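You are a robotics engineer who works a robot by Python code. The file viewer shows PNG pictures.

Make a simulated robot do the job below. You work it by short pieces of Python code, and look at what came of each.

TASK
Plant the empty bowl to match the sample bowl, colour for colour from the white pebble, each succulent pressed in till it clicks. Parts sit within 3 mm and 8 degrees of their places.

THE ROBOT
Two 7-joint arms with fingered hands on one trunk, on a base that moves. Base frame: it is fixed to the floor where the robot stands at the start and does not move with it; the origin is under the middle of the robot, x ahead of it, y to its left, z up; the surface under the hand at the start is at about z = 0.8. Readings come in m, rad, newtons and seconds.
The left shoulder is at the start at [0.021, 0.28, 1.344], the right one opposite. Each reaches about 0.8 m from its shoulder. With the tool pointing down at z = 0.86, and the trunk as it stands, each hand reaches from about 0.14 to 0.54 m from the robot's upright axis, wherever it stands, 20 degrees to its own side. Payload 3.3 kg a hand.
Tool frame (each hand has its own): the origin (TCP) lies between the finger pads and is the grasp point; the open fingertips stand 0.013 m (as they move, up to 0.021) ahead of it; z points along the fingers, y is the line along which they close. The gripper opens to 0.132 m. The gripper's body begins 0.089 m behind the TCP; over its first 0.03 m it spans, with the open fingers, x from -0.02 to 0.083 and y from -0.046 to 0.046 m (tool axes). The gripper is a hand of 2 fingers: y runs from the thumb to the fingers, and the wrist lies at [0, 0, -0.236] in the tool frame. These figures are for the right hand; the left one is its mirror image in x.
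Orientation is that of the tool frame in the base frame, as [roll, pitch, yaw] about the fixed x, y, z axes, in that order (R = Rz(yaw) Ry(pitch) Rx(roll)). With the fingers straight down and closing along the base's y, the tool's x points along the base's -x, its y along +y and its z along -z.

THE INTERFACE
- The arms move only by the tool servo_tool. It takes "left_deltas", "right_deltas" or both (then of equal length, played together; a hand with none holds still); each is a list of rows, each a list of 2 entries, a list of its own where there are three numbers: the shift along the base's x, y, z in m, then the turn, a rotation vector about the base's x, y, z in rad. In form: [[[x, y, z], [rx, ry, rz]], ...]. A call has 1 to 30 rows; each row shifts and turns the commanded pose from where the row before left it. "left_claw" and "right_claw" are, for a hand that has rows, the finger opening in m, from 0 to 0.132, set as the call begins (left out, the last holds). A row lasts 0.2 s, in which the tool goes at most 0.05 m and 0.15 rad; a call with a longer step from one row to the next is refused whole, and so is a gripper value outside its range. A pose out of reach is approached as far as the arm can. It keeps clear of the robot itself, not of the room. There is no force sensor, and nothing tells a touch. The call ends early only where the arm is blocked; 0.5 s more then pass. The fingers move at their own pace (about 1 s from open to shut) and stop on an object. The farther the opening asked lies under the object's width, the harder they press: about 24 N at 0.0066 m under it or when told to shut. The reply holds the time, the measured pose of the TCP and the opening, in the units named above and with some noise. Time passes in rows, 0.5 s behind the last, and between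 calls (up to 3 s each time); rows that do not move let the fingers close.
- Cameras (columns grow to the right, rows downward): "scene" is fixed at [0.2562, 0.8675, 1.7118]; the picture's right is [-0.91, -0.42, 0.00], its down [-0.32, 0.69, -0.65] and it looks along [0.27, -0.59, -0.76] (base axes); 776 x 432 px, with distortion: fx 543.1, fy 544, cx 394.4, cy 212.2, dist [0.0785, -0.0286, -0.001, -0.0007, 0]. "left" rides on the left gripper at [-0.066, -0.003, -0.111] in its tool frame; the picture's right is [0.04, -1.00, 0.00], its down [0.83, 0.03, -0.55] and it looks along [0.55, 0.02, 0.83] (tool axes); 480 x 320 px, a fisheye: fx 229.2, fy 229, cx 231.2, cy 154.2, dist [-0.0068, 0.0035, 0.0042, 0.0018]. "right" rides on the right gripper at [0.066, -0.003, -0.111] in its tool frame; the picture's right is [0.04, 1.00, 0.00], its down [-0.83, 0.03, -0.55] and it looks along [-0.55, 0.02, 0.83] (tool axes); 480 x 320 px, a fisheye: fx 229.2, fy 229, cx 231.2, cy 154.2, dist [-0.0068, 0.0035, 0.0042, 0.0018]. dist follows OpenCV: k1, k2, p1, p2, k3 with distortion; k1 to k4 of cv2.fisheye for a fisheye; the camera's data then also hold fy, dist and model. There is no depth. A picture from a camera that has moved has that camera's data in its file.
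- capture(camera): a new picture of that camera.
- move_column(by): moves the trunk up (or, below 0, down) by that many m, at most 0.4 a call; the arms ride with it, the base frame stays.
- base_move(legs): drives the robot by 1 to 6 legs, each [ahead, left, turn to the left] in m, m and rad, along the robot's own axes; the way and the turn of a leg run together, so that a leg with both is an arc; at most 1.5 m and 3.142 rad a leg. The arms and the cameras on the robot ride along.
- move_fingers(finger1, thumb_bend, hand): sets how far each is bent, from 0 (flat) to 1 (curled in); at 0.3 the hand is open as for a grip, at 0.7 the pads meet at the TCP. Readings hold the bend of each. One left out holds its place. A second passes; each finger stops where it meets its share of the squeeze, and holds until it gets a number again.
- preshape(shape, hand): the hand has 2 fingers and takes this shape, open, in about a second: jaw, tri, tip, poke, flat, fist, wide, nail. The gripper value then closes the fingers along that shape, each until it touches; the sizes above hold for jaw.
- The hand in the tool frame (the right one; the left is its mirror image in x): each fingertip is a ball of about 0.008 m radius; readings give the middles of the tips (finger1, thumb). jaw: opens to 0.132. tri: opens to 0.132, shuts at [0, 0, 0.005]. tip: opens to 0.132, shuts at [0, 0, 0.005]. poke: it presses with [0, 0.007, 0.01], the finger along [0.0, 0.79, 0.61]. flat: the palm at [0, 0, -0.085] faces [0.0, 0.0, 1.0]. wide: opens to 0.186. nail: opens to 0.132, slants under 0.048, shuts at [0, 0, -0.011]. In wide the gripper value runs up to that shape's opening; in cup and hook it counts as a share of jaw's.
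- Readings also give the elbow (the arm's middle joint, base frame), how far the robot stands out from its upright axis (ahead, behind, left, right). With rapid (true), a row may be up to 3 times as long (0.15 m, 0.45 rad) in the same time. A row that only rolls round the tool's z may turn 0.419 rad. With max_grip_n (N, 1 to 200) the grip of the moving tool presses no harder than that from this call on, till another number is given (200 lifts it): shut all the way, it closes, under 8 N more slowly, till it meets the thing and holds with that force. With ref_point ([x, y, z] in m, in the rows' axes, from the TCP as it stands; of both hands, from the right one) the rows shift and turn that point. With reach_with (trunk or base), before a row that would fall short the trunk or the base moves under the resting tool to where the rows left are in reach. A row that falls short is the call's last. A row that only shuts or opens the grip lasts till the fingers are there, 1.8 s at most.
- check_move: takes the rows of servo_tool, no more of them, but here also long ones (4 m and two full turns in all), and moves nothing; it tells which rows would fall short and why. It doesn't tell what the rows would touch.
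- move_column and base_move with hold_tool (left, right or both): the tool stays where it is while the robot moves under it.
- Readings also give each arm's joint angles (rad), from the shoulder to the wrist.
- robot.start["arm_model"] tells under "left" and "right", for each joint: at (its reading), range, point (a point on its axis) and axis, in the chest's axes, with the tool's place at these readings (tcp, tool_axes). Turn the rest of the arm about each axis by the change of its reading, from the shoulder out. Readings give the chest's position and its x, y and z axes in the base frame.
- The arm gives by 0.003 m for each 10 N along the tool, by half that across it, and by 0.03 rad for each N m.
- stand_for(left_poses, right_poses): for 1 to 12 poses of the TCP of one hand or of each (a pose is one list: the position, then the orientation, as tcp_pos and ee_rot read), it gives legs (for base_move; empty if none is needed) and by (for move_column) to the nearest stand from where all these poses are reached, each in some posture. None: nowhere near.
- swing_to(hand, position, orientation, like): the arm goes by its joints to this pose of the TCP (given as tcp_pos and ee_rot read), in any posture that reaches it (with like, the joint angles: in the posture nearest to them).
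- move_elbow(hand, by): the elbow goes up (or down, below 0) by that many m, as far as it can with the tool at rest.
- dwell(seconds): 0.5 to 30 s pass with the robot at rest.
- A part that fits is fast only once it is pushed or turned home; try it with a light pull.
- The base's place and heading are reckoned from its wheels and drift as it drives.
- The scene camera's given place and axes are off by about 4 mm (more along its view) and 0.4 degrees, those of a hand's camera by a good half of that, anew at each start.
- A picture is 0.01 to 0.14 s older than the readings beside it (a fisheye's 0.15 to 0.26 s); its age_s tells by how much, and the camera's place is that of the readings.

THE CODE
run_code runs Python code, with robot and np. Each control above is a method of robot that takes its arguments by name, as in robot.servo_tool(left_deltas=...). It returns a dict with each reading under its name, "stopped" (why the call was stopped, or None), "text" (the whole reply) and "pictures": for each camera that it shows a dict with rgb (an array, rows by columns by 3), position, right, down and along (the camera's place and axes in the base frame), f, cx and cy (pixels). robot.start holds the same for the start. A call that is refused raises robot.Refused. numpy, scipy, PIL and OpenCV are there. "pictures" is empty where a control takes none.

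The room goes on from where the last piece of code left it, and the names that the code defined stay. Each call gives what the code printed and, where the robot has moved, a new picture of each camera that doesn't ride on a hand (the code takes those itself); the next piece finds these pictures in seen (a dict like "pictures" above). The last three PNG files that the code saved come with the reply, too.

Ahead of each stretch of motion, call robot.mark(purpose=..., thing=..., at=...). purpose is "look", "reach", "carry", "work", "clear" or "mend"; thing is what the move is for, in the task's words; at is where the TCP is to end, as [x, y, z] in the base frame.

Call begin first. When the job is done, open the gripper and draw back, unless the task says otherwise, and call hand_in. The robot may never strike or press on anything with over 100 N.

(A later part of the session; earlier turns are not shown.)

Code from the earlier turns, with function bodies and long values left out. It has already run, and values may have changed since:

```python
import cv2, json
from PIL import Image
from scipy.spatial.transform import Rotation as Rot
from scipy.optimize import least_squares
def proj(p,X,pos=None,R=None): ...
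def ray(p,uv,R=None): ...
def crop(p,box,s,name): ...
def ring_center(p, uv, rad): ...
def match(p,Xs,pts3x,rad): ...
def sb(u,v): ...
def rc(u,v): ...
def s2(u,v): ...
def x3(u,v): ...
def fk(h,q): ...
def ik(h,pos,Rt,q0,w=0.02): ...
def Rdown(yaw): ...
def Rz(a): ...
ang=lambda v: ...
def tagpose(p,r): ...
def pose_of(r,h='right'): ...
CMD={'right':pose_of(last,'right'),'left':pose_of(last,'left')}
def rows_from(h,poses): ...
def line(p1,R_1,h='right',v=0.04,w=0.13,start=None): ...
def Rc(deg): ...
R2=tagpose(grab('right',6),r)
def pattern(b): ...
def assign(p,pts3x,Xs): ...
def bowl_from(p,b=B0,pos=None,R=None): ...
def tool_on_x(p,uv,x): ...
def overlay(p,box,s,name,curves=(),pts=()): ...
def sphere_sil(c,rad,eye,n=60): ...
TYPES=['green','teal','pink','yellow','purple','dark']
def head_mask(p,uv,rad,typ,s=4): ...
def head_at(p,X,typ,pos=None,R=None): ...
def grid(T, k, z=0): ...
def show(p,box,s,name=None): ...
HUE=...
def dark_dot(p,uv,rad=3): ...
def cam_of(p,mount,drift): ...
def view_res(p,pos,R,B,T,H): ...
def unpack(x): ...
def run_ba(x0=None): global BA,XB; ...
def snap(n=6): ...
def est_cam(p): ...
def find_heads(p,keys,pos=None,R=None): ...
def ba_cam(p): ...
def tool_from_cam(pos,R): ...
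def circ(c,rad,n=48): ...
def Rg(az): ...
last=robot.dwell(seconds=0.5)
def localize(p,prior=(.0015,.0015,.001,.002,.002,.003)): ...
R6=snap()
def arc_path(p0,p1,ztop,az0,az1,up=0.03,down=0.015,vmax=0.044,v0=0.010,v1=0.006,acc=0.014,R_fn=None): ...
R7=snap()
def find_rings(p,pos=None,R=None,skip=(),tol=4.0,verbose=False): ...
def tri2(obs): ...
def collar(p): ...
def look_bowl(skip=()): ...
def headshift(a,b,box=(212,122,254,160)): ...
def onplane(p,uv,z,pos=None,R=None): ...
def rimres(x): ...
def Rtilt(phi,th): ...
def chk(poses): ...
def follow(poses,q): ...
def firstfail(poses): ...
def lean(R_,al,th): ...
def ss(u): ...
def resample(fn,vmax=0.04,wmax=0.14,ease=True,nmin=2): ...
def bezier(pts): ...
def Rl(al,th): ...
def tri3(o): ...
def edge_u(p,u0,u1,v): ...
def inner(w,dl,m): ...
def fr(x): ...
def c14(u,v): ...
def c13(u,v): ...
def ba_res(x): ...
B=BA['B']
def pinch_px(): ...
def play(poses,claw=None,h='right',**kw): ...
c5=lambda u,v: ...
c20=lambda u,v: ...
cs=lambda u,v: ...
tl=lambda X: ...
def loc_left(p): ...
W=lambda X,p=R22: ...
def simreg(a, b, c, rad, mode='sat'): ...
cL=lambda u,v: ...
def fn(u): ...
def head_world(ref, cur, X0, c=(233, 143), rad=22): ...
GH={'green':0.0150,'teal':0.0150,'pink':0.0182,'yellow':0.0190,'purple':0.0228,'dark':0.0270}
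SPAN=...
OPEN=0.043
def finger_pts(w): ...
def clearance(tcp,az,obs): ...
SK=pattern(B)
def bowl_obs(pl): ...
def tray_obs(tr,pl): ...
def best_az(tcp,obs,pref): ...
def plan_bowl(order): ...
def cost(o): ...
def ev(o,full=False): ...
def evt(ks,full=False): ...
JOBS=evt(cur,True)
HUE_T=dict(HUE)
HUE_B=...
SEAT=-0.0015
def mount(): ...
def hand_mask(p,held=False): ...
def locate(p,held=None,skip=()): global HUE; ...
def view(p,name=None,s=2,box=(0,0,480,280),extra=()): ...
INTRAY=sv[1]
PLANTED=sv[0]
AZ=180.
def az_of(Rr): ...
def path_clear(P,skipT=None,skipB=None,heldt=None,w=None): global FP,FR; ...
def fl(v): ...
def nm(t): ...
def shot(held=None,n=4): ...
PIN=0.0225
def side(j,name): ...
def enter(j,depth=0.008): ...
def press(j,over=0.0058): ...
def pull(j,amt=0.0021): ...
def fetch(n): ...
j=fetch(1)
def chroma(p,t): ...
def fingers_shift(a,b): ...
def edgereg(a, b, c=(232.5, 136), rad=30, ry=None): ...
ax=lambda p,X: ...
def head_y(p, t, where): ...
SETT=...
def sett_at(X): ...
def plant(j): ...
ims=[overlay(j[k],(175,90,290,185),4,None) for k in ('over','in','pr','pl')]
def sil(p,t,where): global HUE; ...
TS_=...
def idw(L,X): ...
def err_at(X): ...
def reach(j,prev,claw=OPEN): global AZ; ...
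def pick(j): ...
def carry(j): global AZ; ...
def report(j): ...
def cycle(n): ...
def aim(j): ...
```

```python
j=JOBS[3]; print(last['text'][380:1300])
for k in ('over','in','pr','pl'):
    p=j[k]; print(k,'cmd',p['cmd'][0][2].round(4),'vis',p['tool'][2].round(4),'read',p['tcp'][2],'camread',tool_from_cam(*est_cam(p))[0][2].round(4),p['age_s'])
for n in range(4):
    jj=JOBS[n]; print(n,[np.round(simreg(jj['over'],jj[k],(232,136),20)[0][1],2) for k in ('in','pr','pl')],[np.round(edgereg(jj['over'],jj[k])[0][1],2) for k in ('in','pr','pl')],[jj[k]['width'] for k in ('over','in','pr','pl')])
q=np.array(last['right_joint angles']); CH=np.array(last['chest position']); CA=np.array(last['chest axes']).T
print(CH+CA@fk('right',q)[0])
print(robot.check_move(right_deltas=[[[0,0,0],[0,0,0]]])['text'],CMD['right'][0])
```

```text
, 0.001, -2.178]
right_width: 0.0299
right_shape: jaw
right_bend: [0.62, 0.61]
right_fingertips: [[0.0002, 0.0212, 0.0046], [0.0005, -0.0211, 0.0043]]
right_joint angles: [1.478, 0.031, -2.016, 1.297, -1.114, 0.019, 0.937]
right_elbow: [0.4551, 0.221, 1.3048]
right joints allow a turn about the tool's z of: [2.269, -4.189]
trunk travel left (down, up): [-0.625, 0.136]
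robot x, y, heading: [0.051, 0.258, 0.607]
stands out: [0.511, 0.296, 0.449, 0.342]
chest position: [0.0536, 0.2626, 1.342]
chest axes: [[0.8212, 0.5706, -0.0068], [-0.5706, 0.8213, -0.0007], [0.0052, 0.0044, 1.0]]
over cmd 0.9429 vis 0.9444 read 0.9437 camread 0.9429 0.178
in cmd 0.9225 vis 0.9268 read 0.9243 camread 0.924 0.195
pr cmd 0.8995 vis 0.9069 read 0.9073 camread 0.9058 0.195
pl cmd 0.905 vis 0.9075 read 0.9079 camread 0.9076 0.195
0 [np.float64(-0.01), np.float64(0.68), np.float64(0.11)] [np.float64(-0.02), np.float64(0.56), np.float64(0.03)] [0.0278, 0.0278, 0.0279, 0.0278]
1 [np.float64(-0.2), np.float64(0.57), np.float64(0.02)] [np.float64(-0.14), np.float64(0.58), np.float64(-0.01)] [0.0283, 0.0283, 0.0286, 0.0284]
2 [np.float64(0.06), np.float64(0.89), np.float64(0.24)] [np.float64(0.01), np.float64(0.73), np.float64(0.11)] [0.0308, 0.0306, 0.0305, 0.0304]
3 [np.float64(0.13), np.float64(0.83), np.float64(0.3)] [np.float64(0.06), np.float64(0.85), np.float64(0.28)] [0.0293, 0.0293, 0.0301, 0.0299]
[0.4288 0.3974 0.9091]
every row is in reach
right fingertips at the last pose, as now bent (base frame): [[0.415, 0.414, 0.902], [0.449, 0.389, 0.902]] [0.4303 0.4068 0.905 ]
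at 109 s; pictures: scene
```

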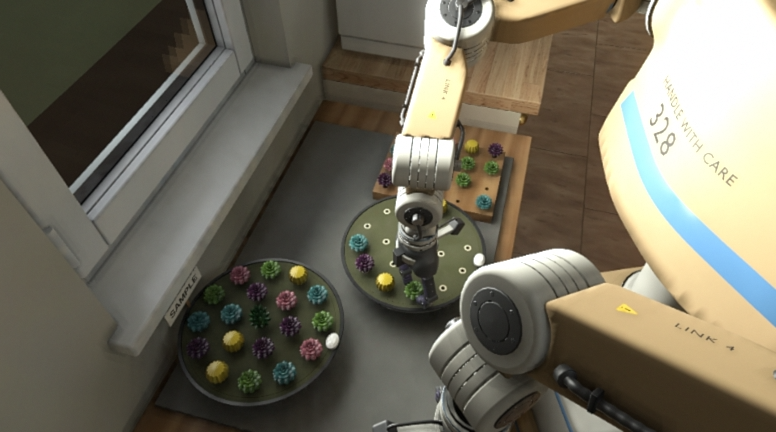

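```python
p0,Rr=CMD['right']; q=j['pr']; free=0.0015
tg=p0.copy(); tg[2]=q['tool'][2]-free+0.0024; print(tg-p0)
r=play([(tg,Rr)]*3)
fr=[]
for n in range(8):
    c=robot.capture(camera='right')['pictures']['right']; fr.append(c); print(c['age_s'],c['position'],round(float(np.abs(c['rgb'].astype(float)-fr[0]['rgb']).mean()),2))
u=shot(('B',j['i'])); x,cc=simreg(q,u,(232,136),20); rise=(u['tool'][2]-q['tool'][2])*1000
print('hand rose',rise,'head rose',rise+x[1]/0.92,'tension',-(u['tool'][2]-u['cmd'][0][2]-free)*1000,x,cc, 'vs over',simreg(j['over'],u,(232,136),20)[0][1])
j['pl2']=u
```

```text
[0.     0.     0.0028]
t=109.6 n=3 tcp=[0.4317 0.4022 0.9084] err_mm=[ 1.4 -4.6  0.6] rot_mrad=[3. 3. 4.] w=0.0298 stopped=None
0.195 [0.3969 0.3455 1.0188] 0.0
0.195 [0.3969 0.3455 1.0188] 6.05
0.195 [0.3969 0.3455 1.0188] 9.1
0.195 [0.3969 0.3455 1.0188] 2.95
0.195 [0.3969 0.3455 1.0188] 6.42
0.195 [0.3969 0.3455 1.0188] 9.63
0.195 [0.3969 0.3455 1.0188] 0.89
0.195 [0.3969 0.3455 1.0188] 11.94
  locate {'R': 7, 'H': 0, 'T': 0, 'B': 1} rms 1.05 tool-cmd [ 1.7 -4.7  0.4] tool-read [ 0.3 -0.1 -0.2] sd [0.42 0.5  0.27]
hand rose 1.272026434439577 head rose 0.2497236402155132 tension 1.1279735655604348 [-0.0567 -0.9405 -0.0012 -0.0065] 0.9370812 vs over -0.10342345009438186
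at 110 s; pictures: scene
```

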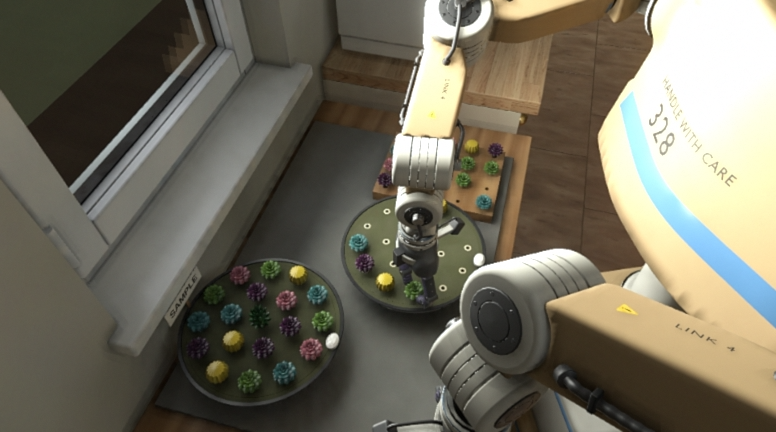

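```python
SETT[-1]=(SETT[-1][0],np.r_[SETT[-1][1][:2],0.0014])
def plant(j):
    enter(j); assert j['ok_in'],'slipped on entry'
    o=j['over']; j['free']=0.6*(o['tool'][2]-o['cmd'][0][2]-0.0002)+0.4*sett_at(o['tool'])[2]
    SETT.append((j['in']['tool'],np.r_[(j['in']['tool']-j['in']['cmd'][0])[:2],j['free']]))
    press(j); assert 0.0022<j['give']<0.006 and j['pslip']<2.5,'press odd'
    pull(j,0.0025); assert j['held'],'not fast'
def press(j,over=0.0060):
    p=j['in']; p0,Rr=CMD['right']; e=j['e2']; zc=p0[2]+j['free']+(p['toolR']@j['hold'])[2]-SK[j['i']][2]
    robot.mark(purpose='work',thing=nm(j['t']),at=fl(p['tool']-[0,0,zc+0.002]))
    c=np.clip(e[:2],-0.0015,0.0015)*0.7
    zs=[zc-0.005,max(zc-0.011,0.002),-0.0012,-over*0.7,-over]
    P=[(p0-np.r_[c,zc-z],Rr) for z in zs]
    r=play(P+[P[-1]])
    j['pr']=q=shot(('B',j['i'])); x,cc=simreg(p,q,(232,136),20)
    col=(q['tool']+q['toolR']@j['hold']-SK[j['i']])[2]; give=q['tool'][2]-q['cmd'][0][2]-j['free']
    j['give']=give; j['pslip']=x[1]/0.92
    print('  pressed: give mm',round(give*1000,1),'slip mm',round(j['pslip'],1),'collar mm',round(col*1000+j['pslip'],1),np.round(x,3),'corr',round(float(cc),2),'width',r['right_width'])
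    return q
def pull(j,amt=0.0025):
    p0,Rr=CMD['right']; D=j['give']+amt; q=j['pr']
    r=play([(p0+[0,0,D*0.65],Rr)]+[(p0+[0,0,D],Rr)]*3)
    j['pl']=u=shot(('B',j['i'])); x,cc=simreg(q,u,(232,136),20)
    rise=(u['tool'][2]-q['tool'][2])*1000; ten=-(u['tool'][2]-u['cmd'][0][2]-j['free'])*1000; head=rise+x[1]/0.92
    j['held']=bool(head<0.8 and cc>0.8 and ten>0.7); j['pullrep']=(round(rise,2),round(head,2),round(ten,2))
    print('  pulled: hand rose',round(rise,2),'head rose',round(head,2),'tension mm',round(ten,2),np.round(x,3),'corr',round(float(cc),2),'width',r['right_width'],'HOLDS' if j['held'] else 'CHECK')
    if j['held']: PLANTED[j['i']]=j['t']
    return u
def reach(j,prev,claw=OPEN):
    global AZ
    k,t=j['k'],j['t']; hole=grid(BA['T'],k); Rr=Rg(j['azp'])
    j['g']=hole+[0,0,GH[t]+0.005]-0.0010*Rr[:,1]
    hov=j['g']+[0,0,SPAN[t][1]-GH[t]+0.006]; p0,R_0=CMD['right']
    P=arc_path(p0,hov-err_at(hov),0.956,AZ,j['azp'],up=0.028,down=0.04,v1=0.004,acc=0.013)
    cl=path_clear(P,skipT=k,skipB=prev); print('reach rows',len(P),'clearance',cl); assert cl[0]>2.5
    ff=firstfail(P); assert ff[0] is None, ff
    release(prev,claw)
    robot.mark(purpose='reach',thing=nm(t),at=fl(j['g']))
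    play(P+[P[-1]]); AZ=j['azp']
    j['hov']=p=shot()
    print('  hover off target',np.round((p['tool']-j['g'])*1000,1),'target seen',any(o[0]==('T',k) for o in p['obs']))
    return p
def release(prev,claw=OPEN):
    robot.mark(purpose='clear',thing=nm(PLANTED[prev]),at=fl(CMD['right'][0]))
    play([CMD['right']],claw=claw)
    jp=[q for q in JOBS if q['i']==prev][0]; jp['rel']=u=shot(('B',prev)); x,cc=simreg(jp['pr'],u,(232,136),20)
    rise=(u['tool'][2]-jp['pr']['tool'][2])*1000; dxy=(u['tool']-jp['pr']['tool'])@u['toolR']
    print('  released: hand rose',round(rise,2),'head rose',round(rise+(x[1]-1550*dxy[0])/0.92,2),np.round(x,3),'corr',round(float(cc),2))
cycle(4)
```

```text
JOB 4 green (1, 1) -> 12
reach rows 14 clearance (np.float64(6.1), 0)
t=110.6 n=1 tcp=[0.4313 0.4019 0.9089] err_mm=[ 1.  -4.9  1.1] rot_mrad=[4. 2. 4.] w=0.0438 stopped=None
  locate {'R': 7, 'H': 0, 'T': 0, 'B': 1} rms 1.06 tool-cmd [ 2.2 -4.4  1. ] tool-read [ 1.3  0.5 -0.1] sd [0.41 0.48 0.26]
  released: hand rose 1.89 head rose 0.11 [ 0.497 -2.343  0.    -0.005] corr 0.91
t=114.5 n=15 tcp=[0.4686 0.0165 0.8711] err_mm=[ 1.5 -4.7  1.2] rot_mrad=[4. 3. 4.] w=0.0439 stopped=None
  locate {'R': 0, 'H': 2, 'T': 5, 'B': 0} rms 0.73 tool-cmd [ 1.3 -5.8  0.9] tool-read [-0.2 -1.1 -0.3] sd [0.72 0.65 0.52]
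  hover off target [ 0.2 -2.  14.7] target seen True
t=115.5 n=3 tcp=[0.4697 0.0171 0.8557] err_mm=[ 2.7 -4.9  0.7] rot_mrad=[5. 4. 4.] w=0.0439 stopped=None
t=116.8 n=2 tcp=[0.4697 0.017  0.8558] err_mm=[ 2.7 -5.   0.8] rot_mrad=[4. 3. 4.] w=0.029 stopped=None
  locate {'R': 0, 'H': 3, 'T': 3, 'B': 0} rms 0.78 tool-cmd [ 0.9 -4.1  1.5] tool-read [-1.7  0.9  0.7] sd [0.71 0.67 0.47]
  collar in tool [ 0.4  0.5 20.5] width 0.029 [[0.0004, 0.0234, 0.0052], [-0.0001, -0.0193, 0.0038]]
carry rows 13 clearance (np.float64(8.1), 0)
t=120.4 n=14 tcp=[0.5766 0.2996 0.9451] err_mm=[ 1.7 -3.9  1.6] rot_mrad=[ 8.  3. -4.] w=0.0285 stopped=None
  locate {'R': 9, 'H': 0, 'T': 0, 'B': 1} rms 0.64 tool-cmd [ 1.2 -3.6  1.3] tool-read [-0.6  0.3 -0.3] sd [0.53 0.54 0.33]
  head shift in hand [0.15 0.07] corr 0.63 width 0.0285
  head y [2.1 2.1] tip-sock [-0.4  0.6 12.7] expected drift [ 0.3 -0.3  0. ]
t=121.6 n=5 tcp=[0.576  0.2994 0.9237] err_mm=[ 1.1 -3.8  0.9] rot_mrad=[ 8.  3. -4.] w=0.0285 stopped=None
  locate {'R': 9, 'H': 0, 'T': 0, 'B': 0} rms 0.28 tool-cmd [ 1.9 -4.6  2. ] tool-read [ 0.9 -0.8  1.1] sd [0.4  0.46 0.29]
  entered: tip-sock [ 0.5 -0.7 -7.2] head shift [-0.012  0.005 -0.002 -0.001] corr 0.99 width 0.0285
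t=122.9 n=6 tcp=[0.5777 0.2984 0.9077] err_mm=[ 3.1 -5.3  5. ] rot_mrad=[ 9.  0. -4.] w=0.0288 stopped=None
  locate {'R': 8, 'H': 0, 'T': 0, 'B': 0} rms 0.3 tool-cmd [ 2.3 -4.8  5.2] tool-read [-0.7  0.5  0.2] sd [0.4  0.42 0.27]
  pressed: give mm 4.4 slip mm 0.6 collar mm -1.0 [-0.624  0.545 -0.004  0.011] corr 0.95 width 0.0288
t=123.8 n=4 tcp=[0.5768 0.2979 0.9088] err_mm=[ 2.2 -5.8 -0.8] rot_mrad=[ 6.  3. -5.] w=0.0286 stopped=None
  locate {'R': 8, 'H': 0, 'T': 0, 'B': 0} rms 0.37 tool-cmd [ 2.2 -4.8 -0.7] tool-read [0. 1. 0.] sd [0.42 0.44 0.28]
  pulled: hand rose 0.91 head rose 0.25 tension mm 1.59 [-0.426 -0.6    0.     0.001] corr 0.95 width 0.0286 HOLDS
at 124 s; pictures: scene, a.png, b.png
```

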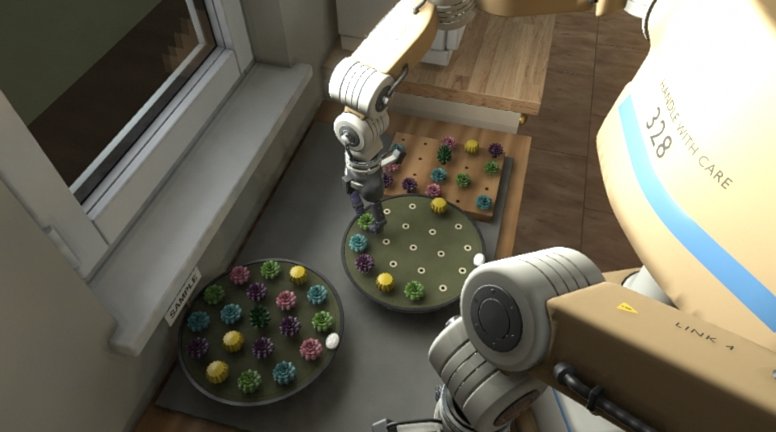

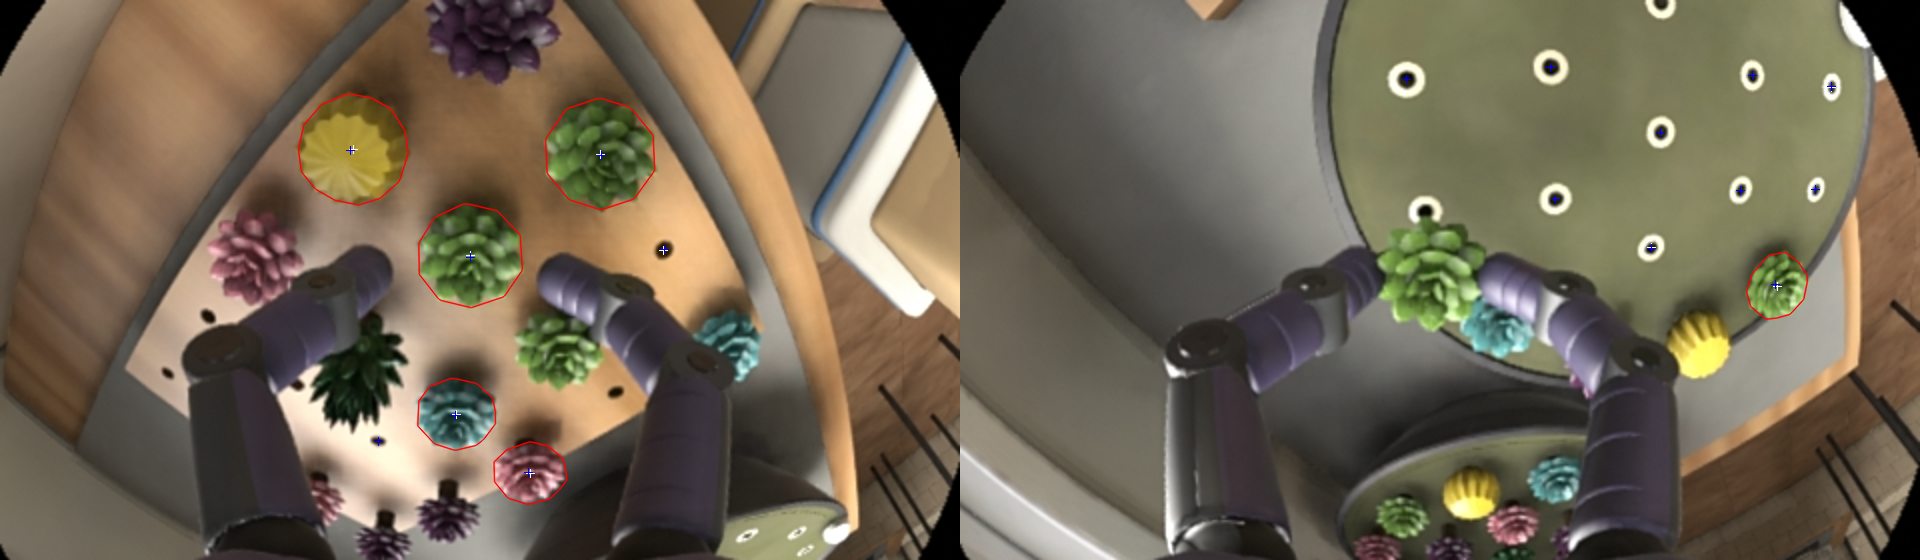

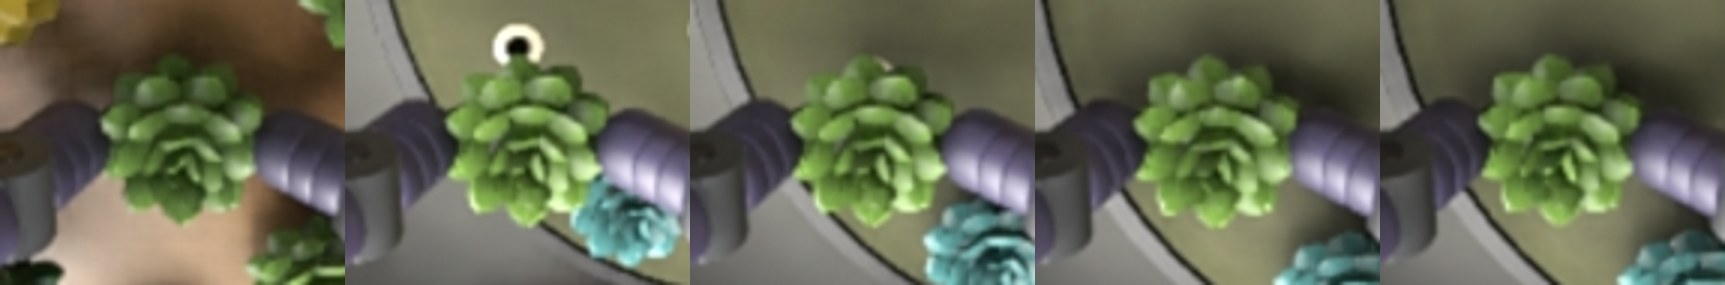

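```python
cycle(5)
```

```text
JOB 5 teal (0, 3) -> 4
reach rows 11 clearance (np.float64(7.3), 0)
t=124.8 n=1 tcp=[0.5764 0.2992 0.9098] err_mm=[ 1.8 -4.5  0.2] rot_mrad=[ 6.  3. -5.] w=0.0444 stopped=None
  locate {'R': 8, 'H': 0, 'T': 0, 'B': 0} rms 0.44 tool-cmd [ 1.7 -4.7  0.9] tool-read [-0.1 -0.2  0.7] sd [0.52 0.44 0.28]
  released: hand rose 2.59 head rose 0.07 [-1.355 -2.008 -0.015  0.005] corr 0.91
t=128.4 n=12 tcp=[0.3974 0.1078 0.8716] err_mm=[ 1.3 -6.9  1.7] rot_mrad=[3. 1. 3.] w=0.044 stopped=None
  locate {'R': 0, 'H': 3, 'T': 3, 'B': 0} rms 0.71 tool-cmd [ 1.  -5.1  1. ] tool-read [-0.3  1.8 -0.7] sd [0.6  0.68 0.5 ]
  hover off target [-0.3 -1.3 14.9] target seen True
t=129.5 n=3 tcp=[0.3984 0.1103 0.8556] err_mm=[ 2.2 -4.9  0.7] rot_mrad=[3. 1. 3.] w=0.044 stopped=None
t=130.7 n=2 tcp=[0.3983 0.1105 0.8557] err_mm=[ 2.1 -4.7  0.8] rot_mrad=[3. 1. 3.] w=0.0307 stopped=None
  locate {'R': 0, 'H': 3, 'T': 1, 'B': 0} rms 0.57 tool-cmd [ 0.8 -3.9  0.9] tool-read [-1.2  0.8  0.1] sd [0.56 0.64 0.47]
  collar in tool [ 0.   0.5 19.8] width 0.0307 [[-0.0002, 0.0227, 0.0054], [0.0, -0.0212, 0.0038]]
carry rows 11 clearance (np.float64(7.8), 10)
t=134.0 n=12 tcp=[0.5262 0.3175 0.945 ] err_mm=[ 1.4 -4.   2.4] rot_mrad=[ 5. -5. -1.] w=0.0303 stopped=None
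  locate {'R': 6, 'H': 2, 'T': 3, 'B': 1} rms 0.55 tool-cmd [ 1.4 -3.2  1.1] tool-read [ 0.   0.9 -1.3] sd [0.57 0.38 0.24]
  head shift in hand [0.66 0.43] corr 0.71 width 0.0303
  head y [1.6 2. ] tip-sock [ 0.2  1.4 12.3] expected drift [ 0.1 -0.7  0. ]
t=135.1 n=5 tcp=[0.5278 0.3162 0.9247] err_mm=[ 3.2 -4.6  2.4] rot_mrad=[ 5. -4. -1.] w=0.0303 stopped=None
  locate {'R': 6, 'H': 1, 'T': 3, 'B': 1} rms 0.64 tool-cmd [ 1.3 -5.   4.1] tool-read [-1.9 -0.4  1.7] sd [0.53 0.42 0.23]
  entered: tip-sock [-0.3 -1.1 -5.1] head shift [ 0.015 -0.035  0.     0.001] corr 0.99 width 0.0303
t=136.4 n=6 tcp=[0.5271 0.3165 0.9066] err_mm=[ 2.3 -5.1  4.6] rot_mrad=[ 7. -5.  2.] w=0.0307 stopped=None
  locate {'R': 6, 'H': 0, 'T': 2, 'B': 2} rms 0.84 tool-cmd [ 1.3 -4.8  5. ] tool-read [-1.   0.3  0.4] sd [0.48 0.54 0.22]
  pressed: give mm 4.1 slip mm 0.6 collar mm -1.3 [-0.581  0.553 -0.     0.007] corr 0.95 width 0.0307
t=137.3 n=4 tcp=[0.5279 0.3164 0.9081] err_mm=[ 3.1 -5.2 -0.5] rot_mrad=[ 6. -3.  2.] w=0.0304 stopped=None
  locate {'R': 6, 'H': 0, 'T': 2, 'B': 2} rms 0.82 tool-cmd [ 1.4 -5.  -0.9] tool-read [-1.8  0.2 -0.4] sd [0.47 0.48 0.21]
  pulled: hand rose 0.71 head rose 0.01 tension mm 1.79 [ 0.426 -0.648 -0.005  0.009] corr 0.97 width 0.0304 HOLDS
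at 137 s; pictures: scene, a.png, b.png
```

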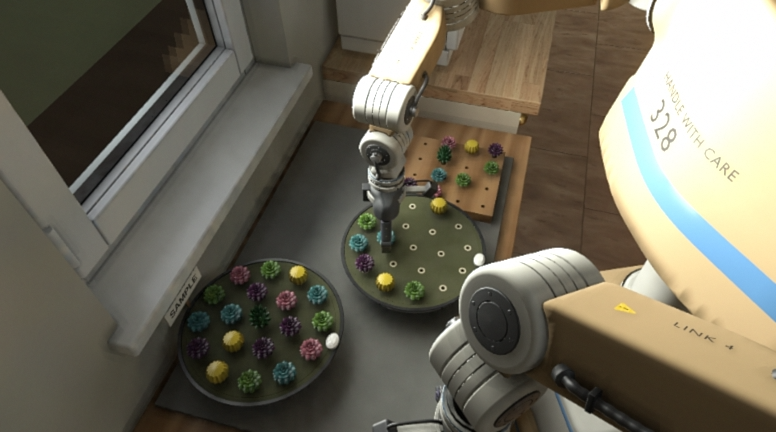

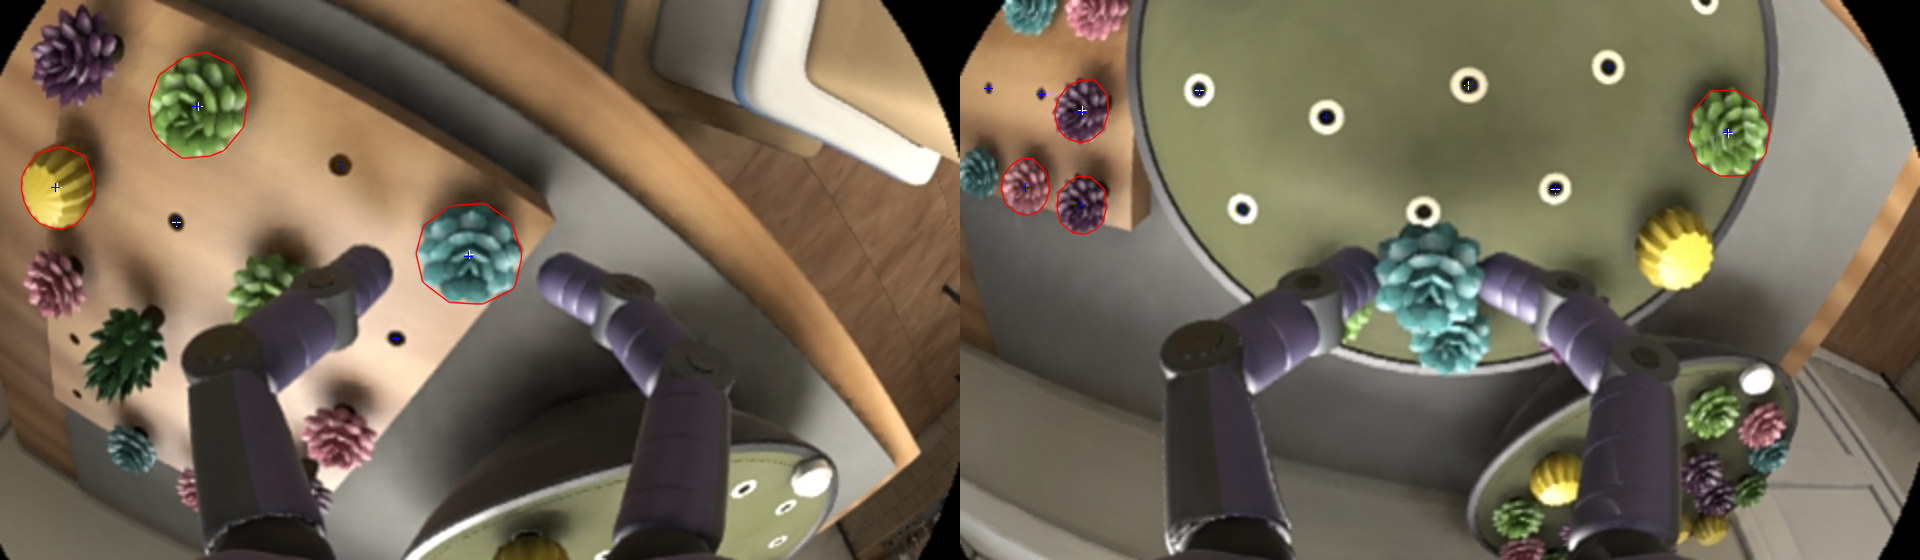

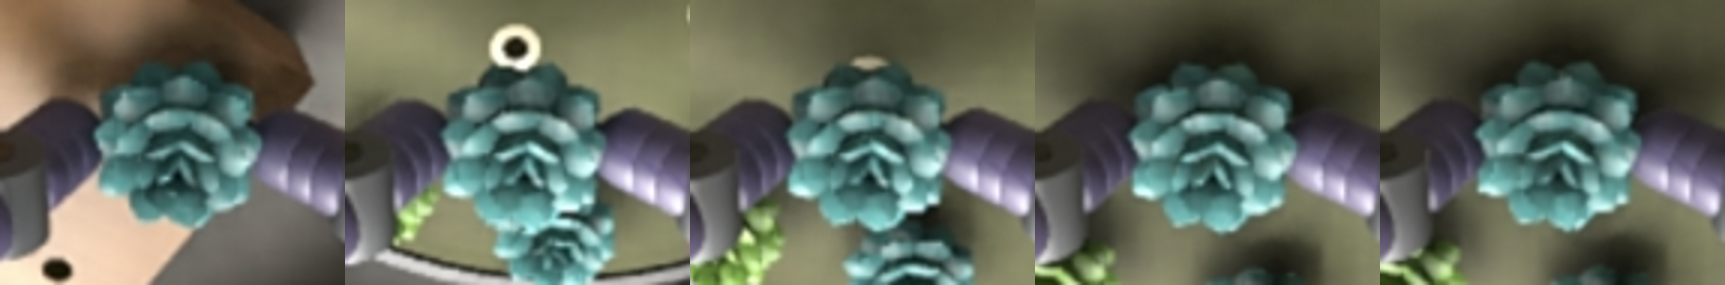

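```python
def aim(j):
    p=j['over']; ys=[j['yh'],head_y(p,j['t'],'B')[0]]; yh=ys[1] if j['t']=='purple' else np.mean(ys)
    if abs(ys[0]-ys[1])>0.002: yh=np.median([ys[0],ys[1],j['hold'][1]])
    tip=j['hold']+PIN*j['ax']; tip[1]+=0.65*np.clip(yh-j['hold'][1],-0.002,0.002); j['tipT']=tip
    e=p['tool']+p['toolR']@tip-SK[j['i']]; dr=0.8*np.clip(sett_at(p['tool'])-(p['tool']-p['cmd'][0]),-0.002,0.002); dr[2]=0
    j['e']=e+dr; print('  head y',np.round(np.array(ys)*1000,1),'tip-sock',np.round(e*1000,1),'expected drift',np.round(dr*1000,1))
cycle(6)
```

```text
JOB 6 yellow (1, 0) -> 5
reach rows 13 clearance (np.float64(6.5), 0)
t=138.3 n=1 tcp=[0.526  0.3163 0.9099] err_mm=[ 1.2 -5.3  1.3] rot_mrad=[ 7. -6. -2.] w=0.0436 stopped=None
  locate {'R': 6, 'H': 0, 'T': 2, 'B': 2} rms 0.84 tool-cmd [ 1.9 -5.4  1.1] tool-read [ 0.6 -0.1 -0.2] sd [0.49 0.48 0.22]
  released: hand rose 2.67 head rose 0.1 [ 1.219 -2.847 -0.017  0.001] corr 0.95
t=142.2 n=14 tcp=[ 0.4787 -0.0355  0.8775] err_mm=[ 2.9 -5.6  0.9] rot_mrad=[ 7.  6. -2.] w=0.0442 stopped=None
  locate {'R': 0, 'H': 1, 'T': 4, 'B': 0} rms 0.48 tool-cmd [ 2.1 -4.8  0.9] tool-read [-0.7  0.8  0.1] sd [0.84 0.73 0.63]
  hover off target [ 1.1 -0.7 17.5] target seen True
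t=143.0 n=3 tcp=[ 0.4765 -0.035   0.8595] err_mm=[ 1.1 -5.4  0.7] rot_mrad=[9. 4. 1.] w=0.0442 stopped=None
t=144.4 n=2 tcp=[ 0.4765 -0.0348  0.8591] err_mm=[ 1.1 -5.2  0.3] rot_mrad=[ 8.  4. -0.] w=0.0299 stopped=None
  locate {'R': 0, 'H': 1, 'T': 1, 'B': 0} rms 0.43 tool-cmd [ 1.3 -4.6  1.2] tool-read [0.2 0.7 0.9] sd [0.88 0.79 0.68]
  collar in tool [-0.2  0.9 24. ] width 0.0299 [[-0.0002, 0.0205, 0.0041], [-0.0002, -0.0222, 0.0051]]
carry rows 15 clearance (np.float64(8.0), 14)
t=148.6 n=16 tcp=[0.4935 0.357  0.9478] err_mm=[ 2.  -6.2  1.2] rot_mrad=[4. 4. 2.] w=0.0298 stopped=None
  locate {'R': 5, 'H': 0, 'T': 0, 'B': 3} rms 0.33 tool-cmd [ 1.7 -4.4  1.4] tool-read [-0.3  1.8  0.2] sd [0.6  0.62 0.34]
  head shift in hand [-0.03  0.24] corr 0.49 width 0.0298
  head y [0.5 1.4] tip-sock [ 0.4 -0.2 12.4] expected drift [-0.5  0.1  0. ]
t=149.7 n=5 tcp=[0.4933 0.358  0.9272] err_mm=[ 1.6 -5.3  1. ] rot_mrad=[2. 4. 4.] w=0.0298 stopped=None
  locate {'R': 5, 'H': 0, 'T': 0, 'B': 2} rms 0.31 tool-cmd [ 1.5 -4.9  4.9] tool-read [-0.2  0.3  3.9] sd [0.57 0.57 0.33]
  entered: tip-sock [ 0.2 -0.7 -4.5] head shift [ 0.057  0.046 -0.003 -0.004] corr 0.99 width 0.0298
t=151.0 n=6 tcp=[0.4934 0.3584 0.9102] err_mm=[ 1.9 -5.4  4.2] rot_mrad=[3. 6. 2.] w=0.0307 stopped=None
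  locate {'R': 5, 'H': 0, 'T': 0, 'B': 2} rms 0.36 tool-cmd [ 1.4 -5.1  5.2] tool-read [-0.5  0.3  1. ] sd [0.5  0.54 0.3 ]
  pressed: give mm 4.1 slip mm 0.6 collar mm -1.3 [0.616 0.537 0.002 0.006] corr 0.98 width 0.0307
t=151.9 n=4 tcp=[0.493  0.3588 0.9123] err_mm=[ 1.5 -5.  -0.3] rot_mrad=[1. 8. 2.] w=0.0304 stopped=None
  locate {'R': 5, 'H': 0, 'T': 0, 'B': 3} rms 0.65 tool-cmd [ 1.3 -5.2 -0.5] tool-read [-0.3 -0.3 -0.3] sd [0.54 0.52 0.3 ]
  pulled: hand rose 0.83 head rose 0.02 tension mm 1.67 [-0.129 -0.742 -0.008 -0.003] corr 0.99 width 0.0304 HOLDS
at 152 s; pictures: scene, a.png, b.png
```

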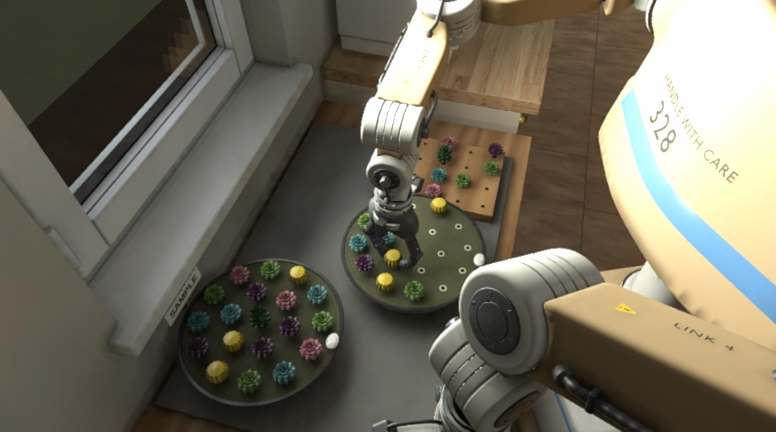

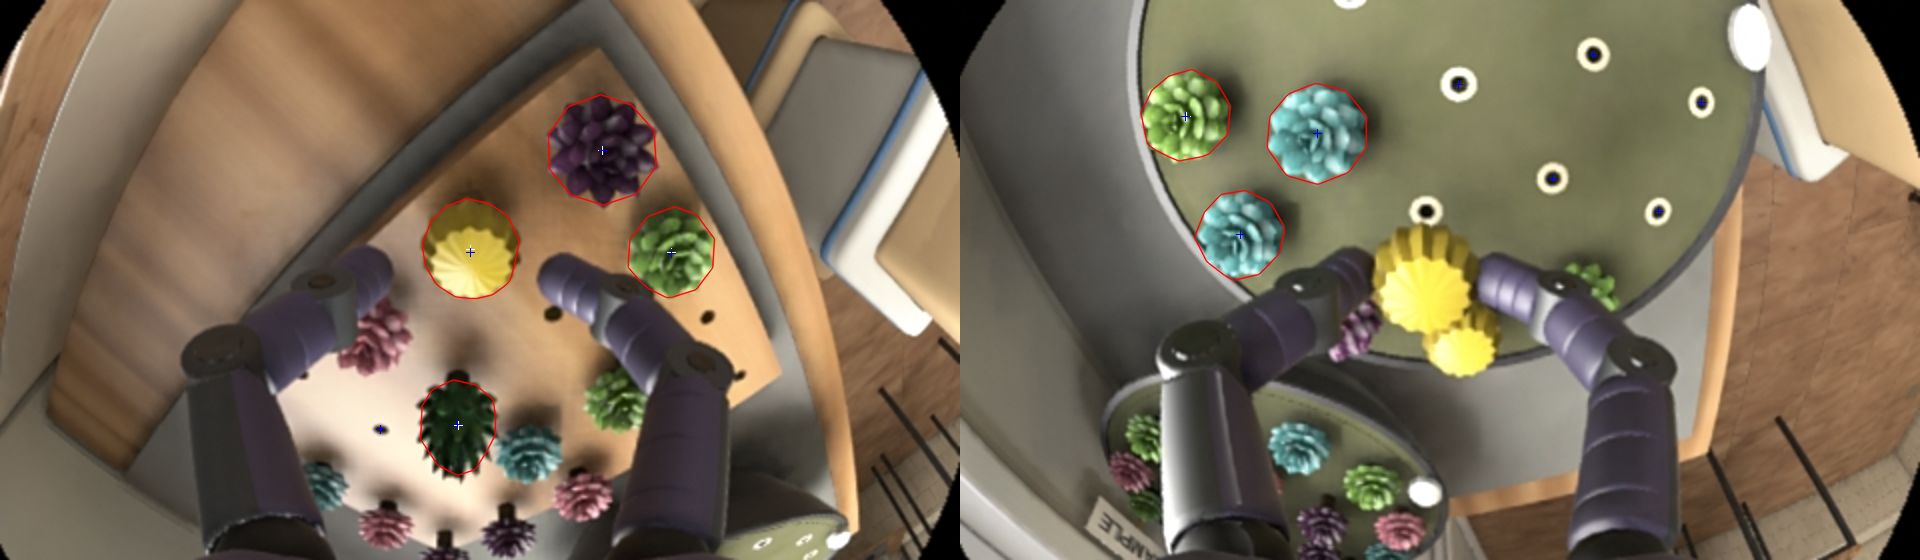

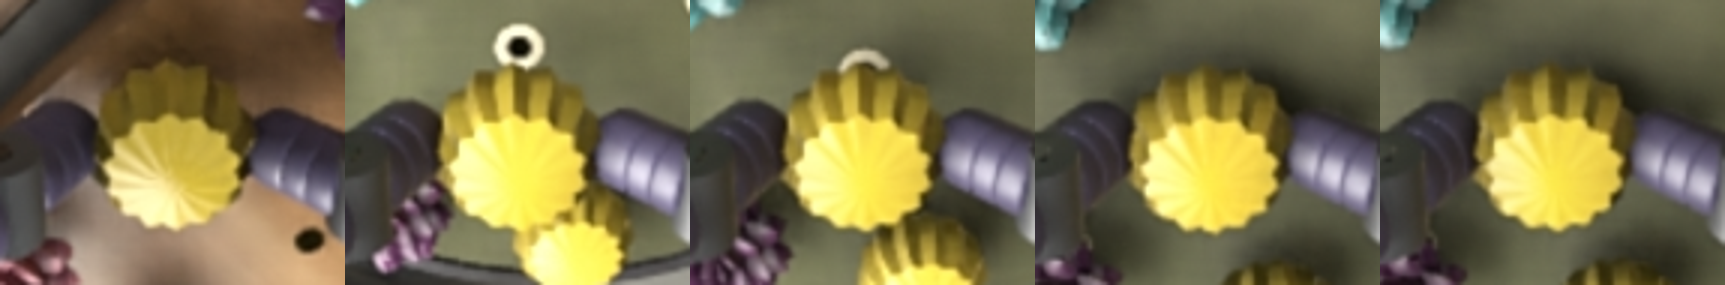

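```python
PC=[[(620,395),(605,372),(585,368),(560,380),(540,400),(505,402),(476,420),(474,435),(430,460),(398,480),(360,478),(320,492),(298,530),(302,570),(305,800),(325,835),(500,850),(492,795),(445,580),(530,530),(560,525),(575,500),(575,472),(620,430)],
[(778,390),(805,376),(840,388),(875,408),(910,406),(945,420),(950,440),(1010,503),(1050,510),(1075,540),(1072,580),(1082,780),(1070,830),(905,850),(920,795),(945,585),(885,520),(860,500),(858,483),(780,445)]]
PO=[[(590,410),(575,378),(548,368),(520,378),(495,400),(465,403),(440,422),(440,437),(365,487),(320,488),(285,510),(272,545),(280,580),(305,800),(325,835),(500,850),(483,785),(412,590),(500,525),(522,522),(532,500),(532,478),(580,440)],
[(805,415),(820,385),(845,378),(880,392),(912,412),(950,412),(975,430),(978,447),(1030,510),(1075,515),(1100,550),(1095,590),(1090,780),(1075,830),(905,850),(925,790),(970,595),(910,522),(888,500),(888,483),(820,450)]]
def hand_mask(p,held=False):
    Tm,Rm=mount(); M=np.zeros((320,480),np.uint8)
    for pl_ in (PC if p['width']<0.035 else PO if p['width']>0.041 else PC+PO): cv2.fillPoly(M,[np.round(np.array(pl_)/3-.33).astype(np.int32)],1)
    M=cv2.dilate(M,cv2.getStructuringElement(cv2.MORPH_ELLIPSE,(7,5)))
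    if held: cv2.fillConvexPoly(M,np.round(proj(p,sphere_sil(np.array([0,0.0008,0.006]),0.0188,Tm,24),Tm,Rm)).astype(np.int32),1)
    M[276:]=1; yy,xx=np.mgrid[:320,:480]; M[np.hypot(xx-231.2,yy-154.2)>252]=1; M[:2]=1;M[:,:2]=1;M[:,-2:]=1
    return M
def locate(p,held=None,skip=(),quiet=False):
    global HUE
    pos,R=est_cam(p); hm=hand_mask(p,held is not None)
    tc=p['cmd'][0]+err_at(p['cmd'][0]); t0=tool_from_cam(pos,R)[0]; pos=pos+np.r_[0.6*(tc-t0)[:2],0]
    items=[(('T',k),t,grid(BA['T'],k,BA['H'][TYPES.index(t)])) for k,t in INTRAY.items()]+[(('B',i),t,SK[i]+[0,0,BA['H'][TYPES.index(t)]+SEAT]) for i,t in PLANTED.items()]
    items=[it for it in items if it[0]!=held and it[0] not in skip]
    for rnd in range(2):
        def poly(X,rad): return proj(p,sphere_sil(X,rad,pos,24),pos,R)
        def pm(pl_):
            M=np.zeros((320,480),np.uint8); cv2.fillConvexPoly(M,np.clip(np.round(pl_),-500,1000).astype(np.int32),1); return M
        infront=lambda X:((X-pos)@R)[2]>0.3*np.linalg.norm(X-pos)
        ms={it[0]:pm(poly(it[2],0.020 if it[1]=='dark' else 0.0170)) for it in items if infront(it[2])}
        bowlm=np.zeros((320,480),np.uint8); cv2.fillPoly(bowlm,[np.clip(np.round(proj(p,circ(B[:3],0.137,90),pos,R)),-500,1000).astype(np.int32)],1)
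        allh=np.sum(list(ms.values()),0) if ms else 0*hm
        obs=[]
        for key,t,X in items:
            if key not in ms or ms[key].sum()<150: continue
            m=ms[key]>0; bad=(hm>0)|(allh>1)
            if key[0]=='T': bad=bad|(bowlm>0)
            if (bad&m).sum()>0.025*m.sum(): continue
            el=np.degrees(np.arcsin((pos[2]-X[2])/np.linalg.norm(pos-X)))
            if el<33: continue
            HUE=HUE_T if key[0]=='T' else HUE_B
            o=head_at(p,X,t,pos,R)
            if o and o['solid']>0.75 and 0.78<o['r']/o['rad']<1.15: obs.append((key,X,o['c'],max(0.45,o['rad']*(0.05 if t in('yellow','dark') else 0.03)),o))
        occ=(hm>0)|(allh>0)
        free=[i for i in range(19) if i not in PLANTED and infront(SK[i]) and not (occ&(pm(proj(p,circ(SK[i],0.0072),pos,R))>0)).any() and (pos[2]-SK[i][2])>0.4*np.linalg.norm(pos-SK[i])]
        find_rings(p,pos,R,skip=[i for i in range(19) if i not in free],tol=9 if rnd==0 else 2)
        for i,c in p['rings'].items(): obs.append((('R',i),SK[i],c,0.15,None))
        for k in [(a,b) for a in range(5) for b in range(4) if (a,b) not in INTRAY and ('T',(a,b))!=held]:
            X=grid(BA['T'],k)
            if not infront(X) or (pos[2]-X[2])<0.42*np.linalg.norm(pos-X): continue
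            m=pm(proj(p,circ(X,0.0062),pos,R))>0
            if m.sum()<20 or ((occ|(bowlm>0))&m).any(): continue
            uv=proj(p,X,pos,R)[0]; rad=0.003*229/np.linalg.norm(X-pos)*1.5+1.5
            g=cv2.GaussianBlur(p['f32'].mean(2),(0,0),1.2); w=5 if rnd==0 else 3; x0,y0=int(uv[0])-w,int(uv[1])-w
            if x0<6 or y0<6 or x0+2*w>472: continue
            win=np.where(occ[y0:y0+2*w+1,x0:x0+2*w+1],1e9,g[y0:y0+2*w+1,x0:x0+2*w+1]); j_,i_=np.unravel_index(np.argmin(win),win.shape)
            c=dark_dot(p,np.array([x0+i_,y0+j_],float),rad)
            if np.isfinite(c).all() and np.linalg.norm(c-uv)<w+1: obs.append((('H',k),X,c,0.3,None))
        pos0,R_0=est_cam(p); Xs_=np.array([o[1] for o in obs]).reshape(-1,3); uvs=np.array([o[2] for o in obs]).reshape(-1,2); sg=np.array([o[3] for o in obs]).reshape(-1,1)
        def f(v):
            ps,Rv=pos0+v[:3],Rot.from_rotvec(v[3:]).as_matrix()@R_0
            return np.r_[v/[.002,.002,.0012,.002,.002,.003],(tool_from_cam(ps,Rv)[0]-tc)[:2]/0.0013,((proj(p,Xs_,ps,Rv)-uvs)/sg).ravel() if len(obs) else []]
        s=least_squares(f,np.zeros(6),x_scale=1e-3,loss='soft_l1',f_scale=1.2); v=s.x
        pos=pos0+v[:3]; R=Rot.from_rotvec(v[3:]).as_matrix()@R_0
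    p['pos'],p['Rw']=pos,R; p['tool'],p['toolR']=tool_from_cam(pos,R); p['obs']=obs; p['res']=s.fun[8:]; p['hm']=hm
    C=np.linalg.inv(s.jac.T@s.jac); arm=p['tool']+[0,0,-0.03]-pos; J=np.c_[np.eye(3),np.cross(np.eye(3),arm).T]
    p['sd']=np.sqrt(np.diag(J@C@J.T))
    cnt=''.join(f'{c}{sum(o[0][0]==c for o in obs)} ' for c in 'RHTB')
    if not quiet: print('  locate',cnt,'rms',round(float(np.sqrt(np.mean(p['res']**2))),2),'tool-cmd',np.round((p['tool']-p['cmd'][0])*1000,1),'tool-read',np.round((p['tool']-p['tcp'])*1000,1),'sd',np.round(p['sd']*1000,2))
    return p
j=JOBS[6]; INTRAY[j['k']]=j['t']; del PLANTED[5]
for key,h in (('hov',None),('grasp',('T',j['k']))):
    q=dict(j[key]); locate(q,h)
view(q,'a.png',3)
del INTRAY[j['k']]
q=dict(j['over']); locate(q,('B',5)); view(q,'b.png',3); PLANTED[5]='yellow'
# where the held head's outline sits against the computed collar position
Tm,Rm=mount()
for jj in JOBS[:7]:
    o=sil(jj['grasp'],jj['t'],'T'); pr=proj(R2,jj['hold']-jj['ax']*BA['H'][TYPES.index(jj['t'])],Tm,Rm)[0]; print(jj['t'],np.round(o['c']-pr,2),np.round(jj['hold']*1000,1))
```

```text
locate R0 H2 T3 B0  rms 0.63 tool-cmd [ 2.1 -5.   0.8] tool-read [-0.8  0.6 -0.1] sd [0.3  0.37 0.44]
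  locate R0 H2 T1 B0  rms 0.68 tool-cmd [ 1.3 -4.7  1.1] tool-read [0.2 0.5 0.8] sd [0.37 0.39 0.42]
  locate R5 H0 T0 B3  rms 0.32 tool-cmd [ 1.7 -4.4  1.4] tool-read [-0.3  1.8  0.2] sd [0.1  0.12 0.27]
teal [ 0.25 -1.26] [ 0.9 -0.  21.5]
purple [ 0.14 -1.21] [ 1.2 -0.  28.3]
yellow [ 0.47 -1.01] [-0.5  1.4 23.8]
green [-1.66 -0.42] [ 0.4  1.6 20.5]
green [ 2.84 -0.81] [ 0.4  0.5 20.5]
teal [ 1.8  -0.05] [ 0.   0.5 19.8]
yellow [-0.84 -1.04] [-0.2  0.9 24. ]
at 152 s; pictures: a.png, b.png
```

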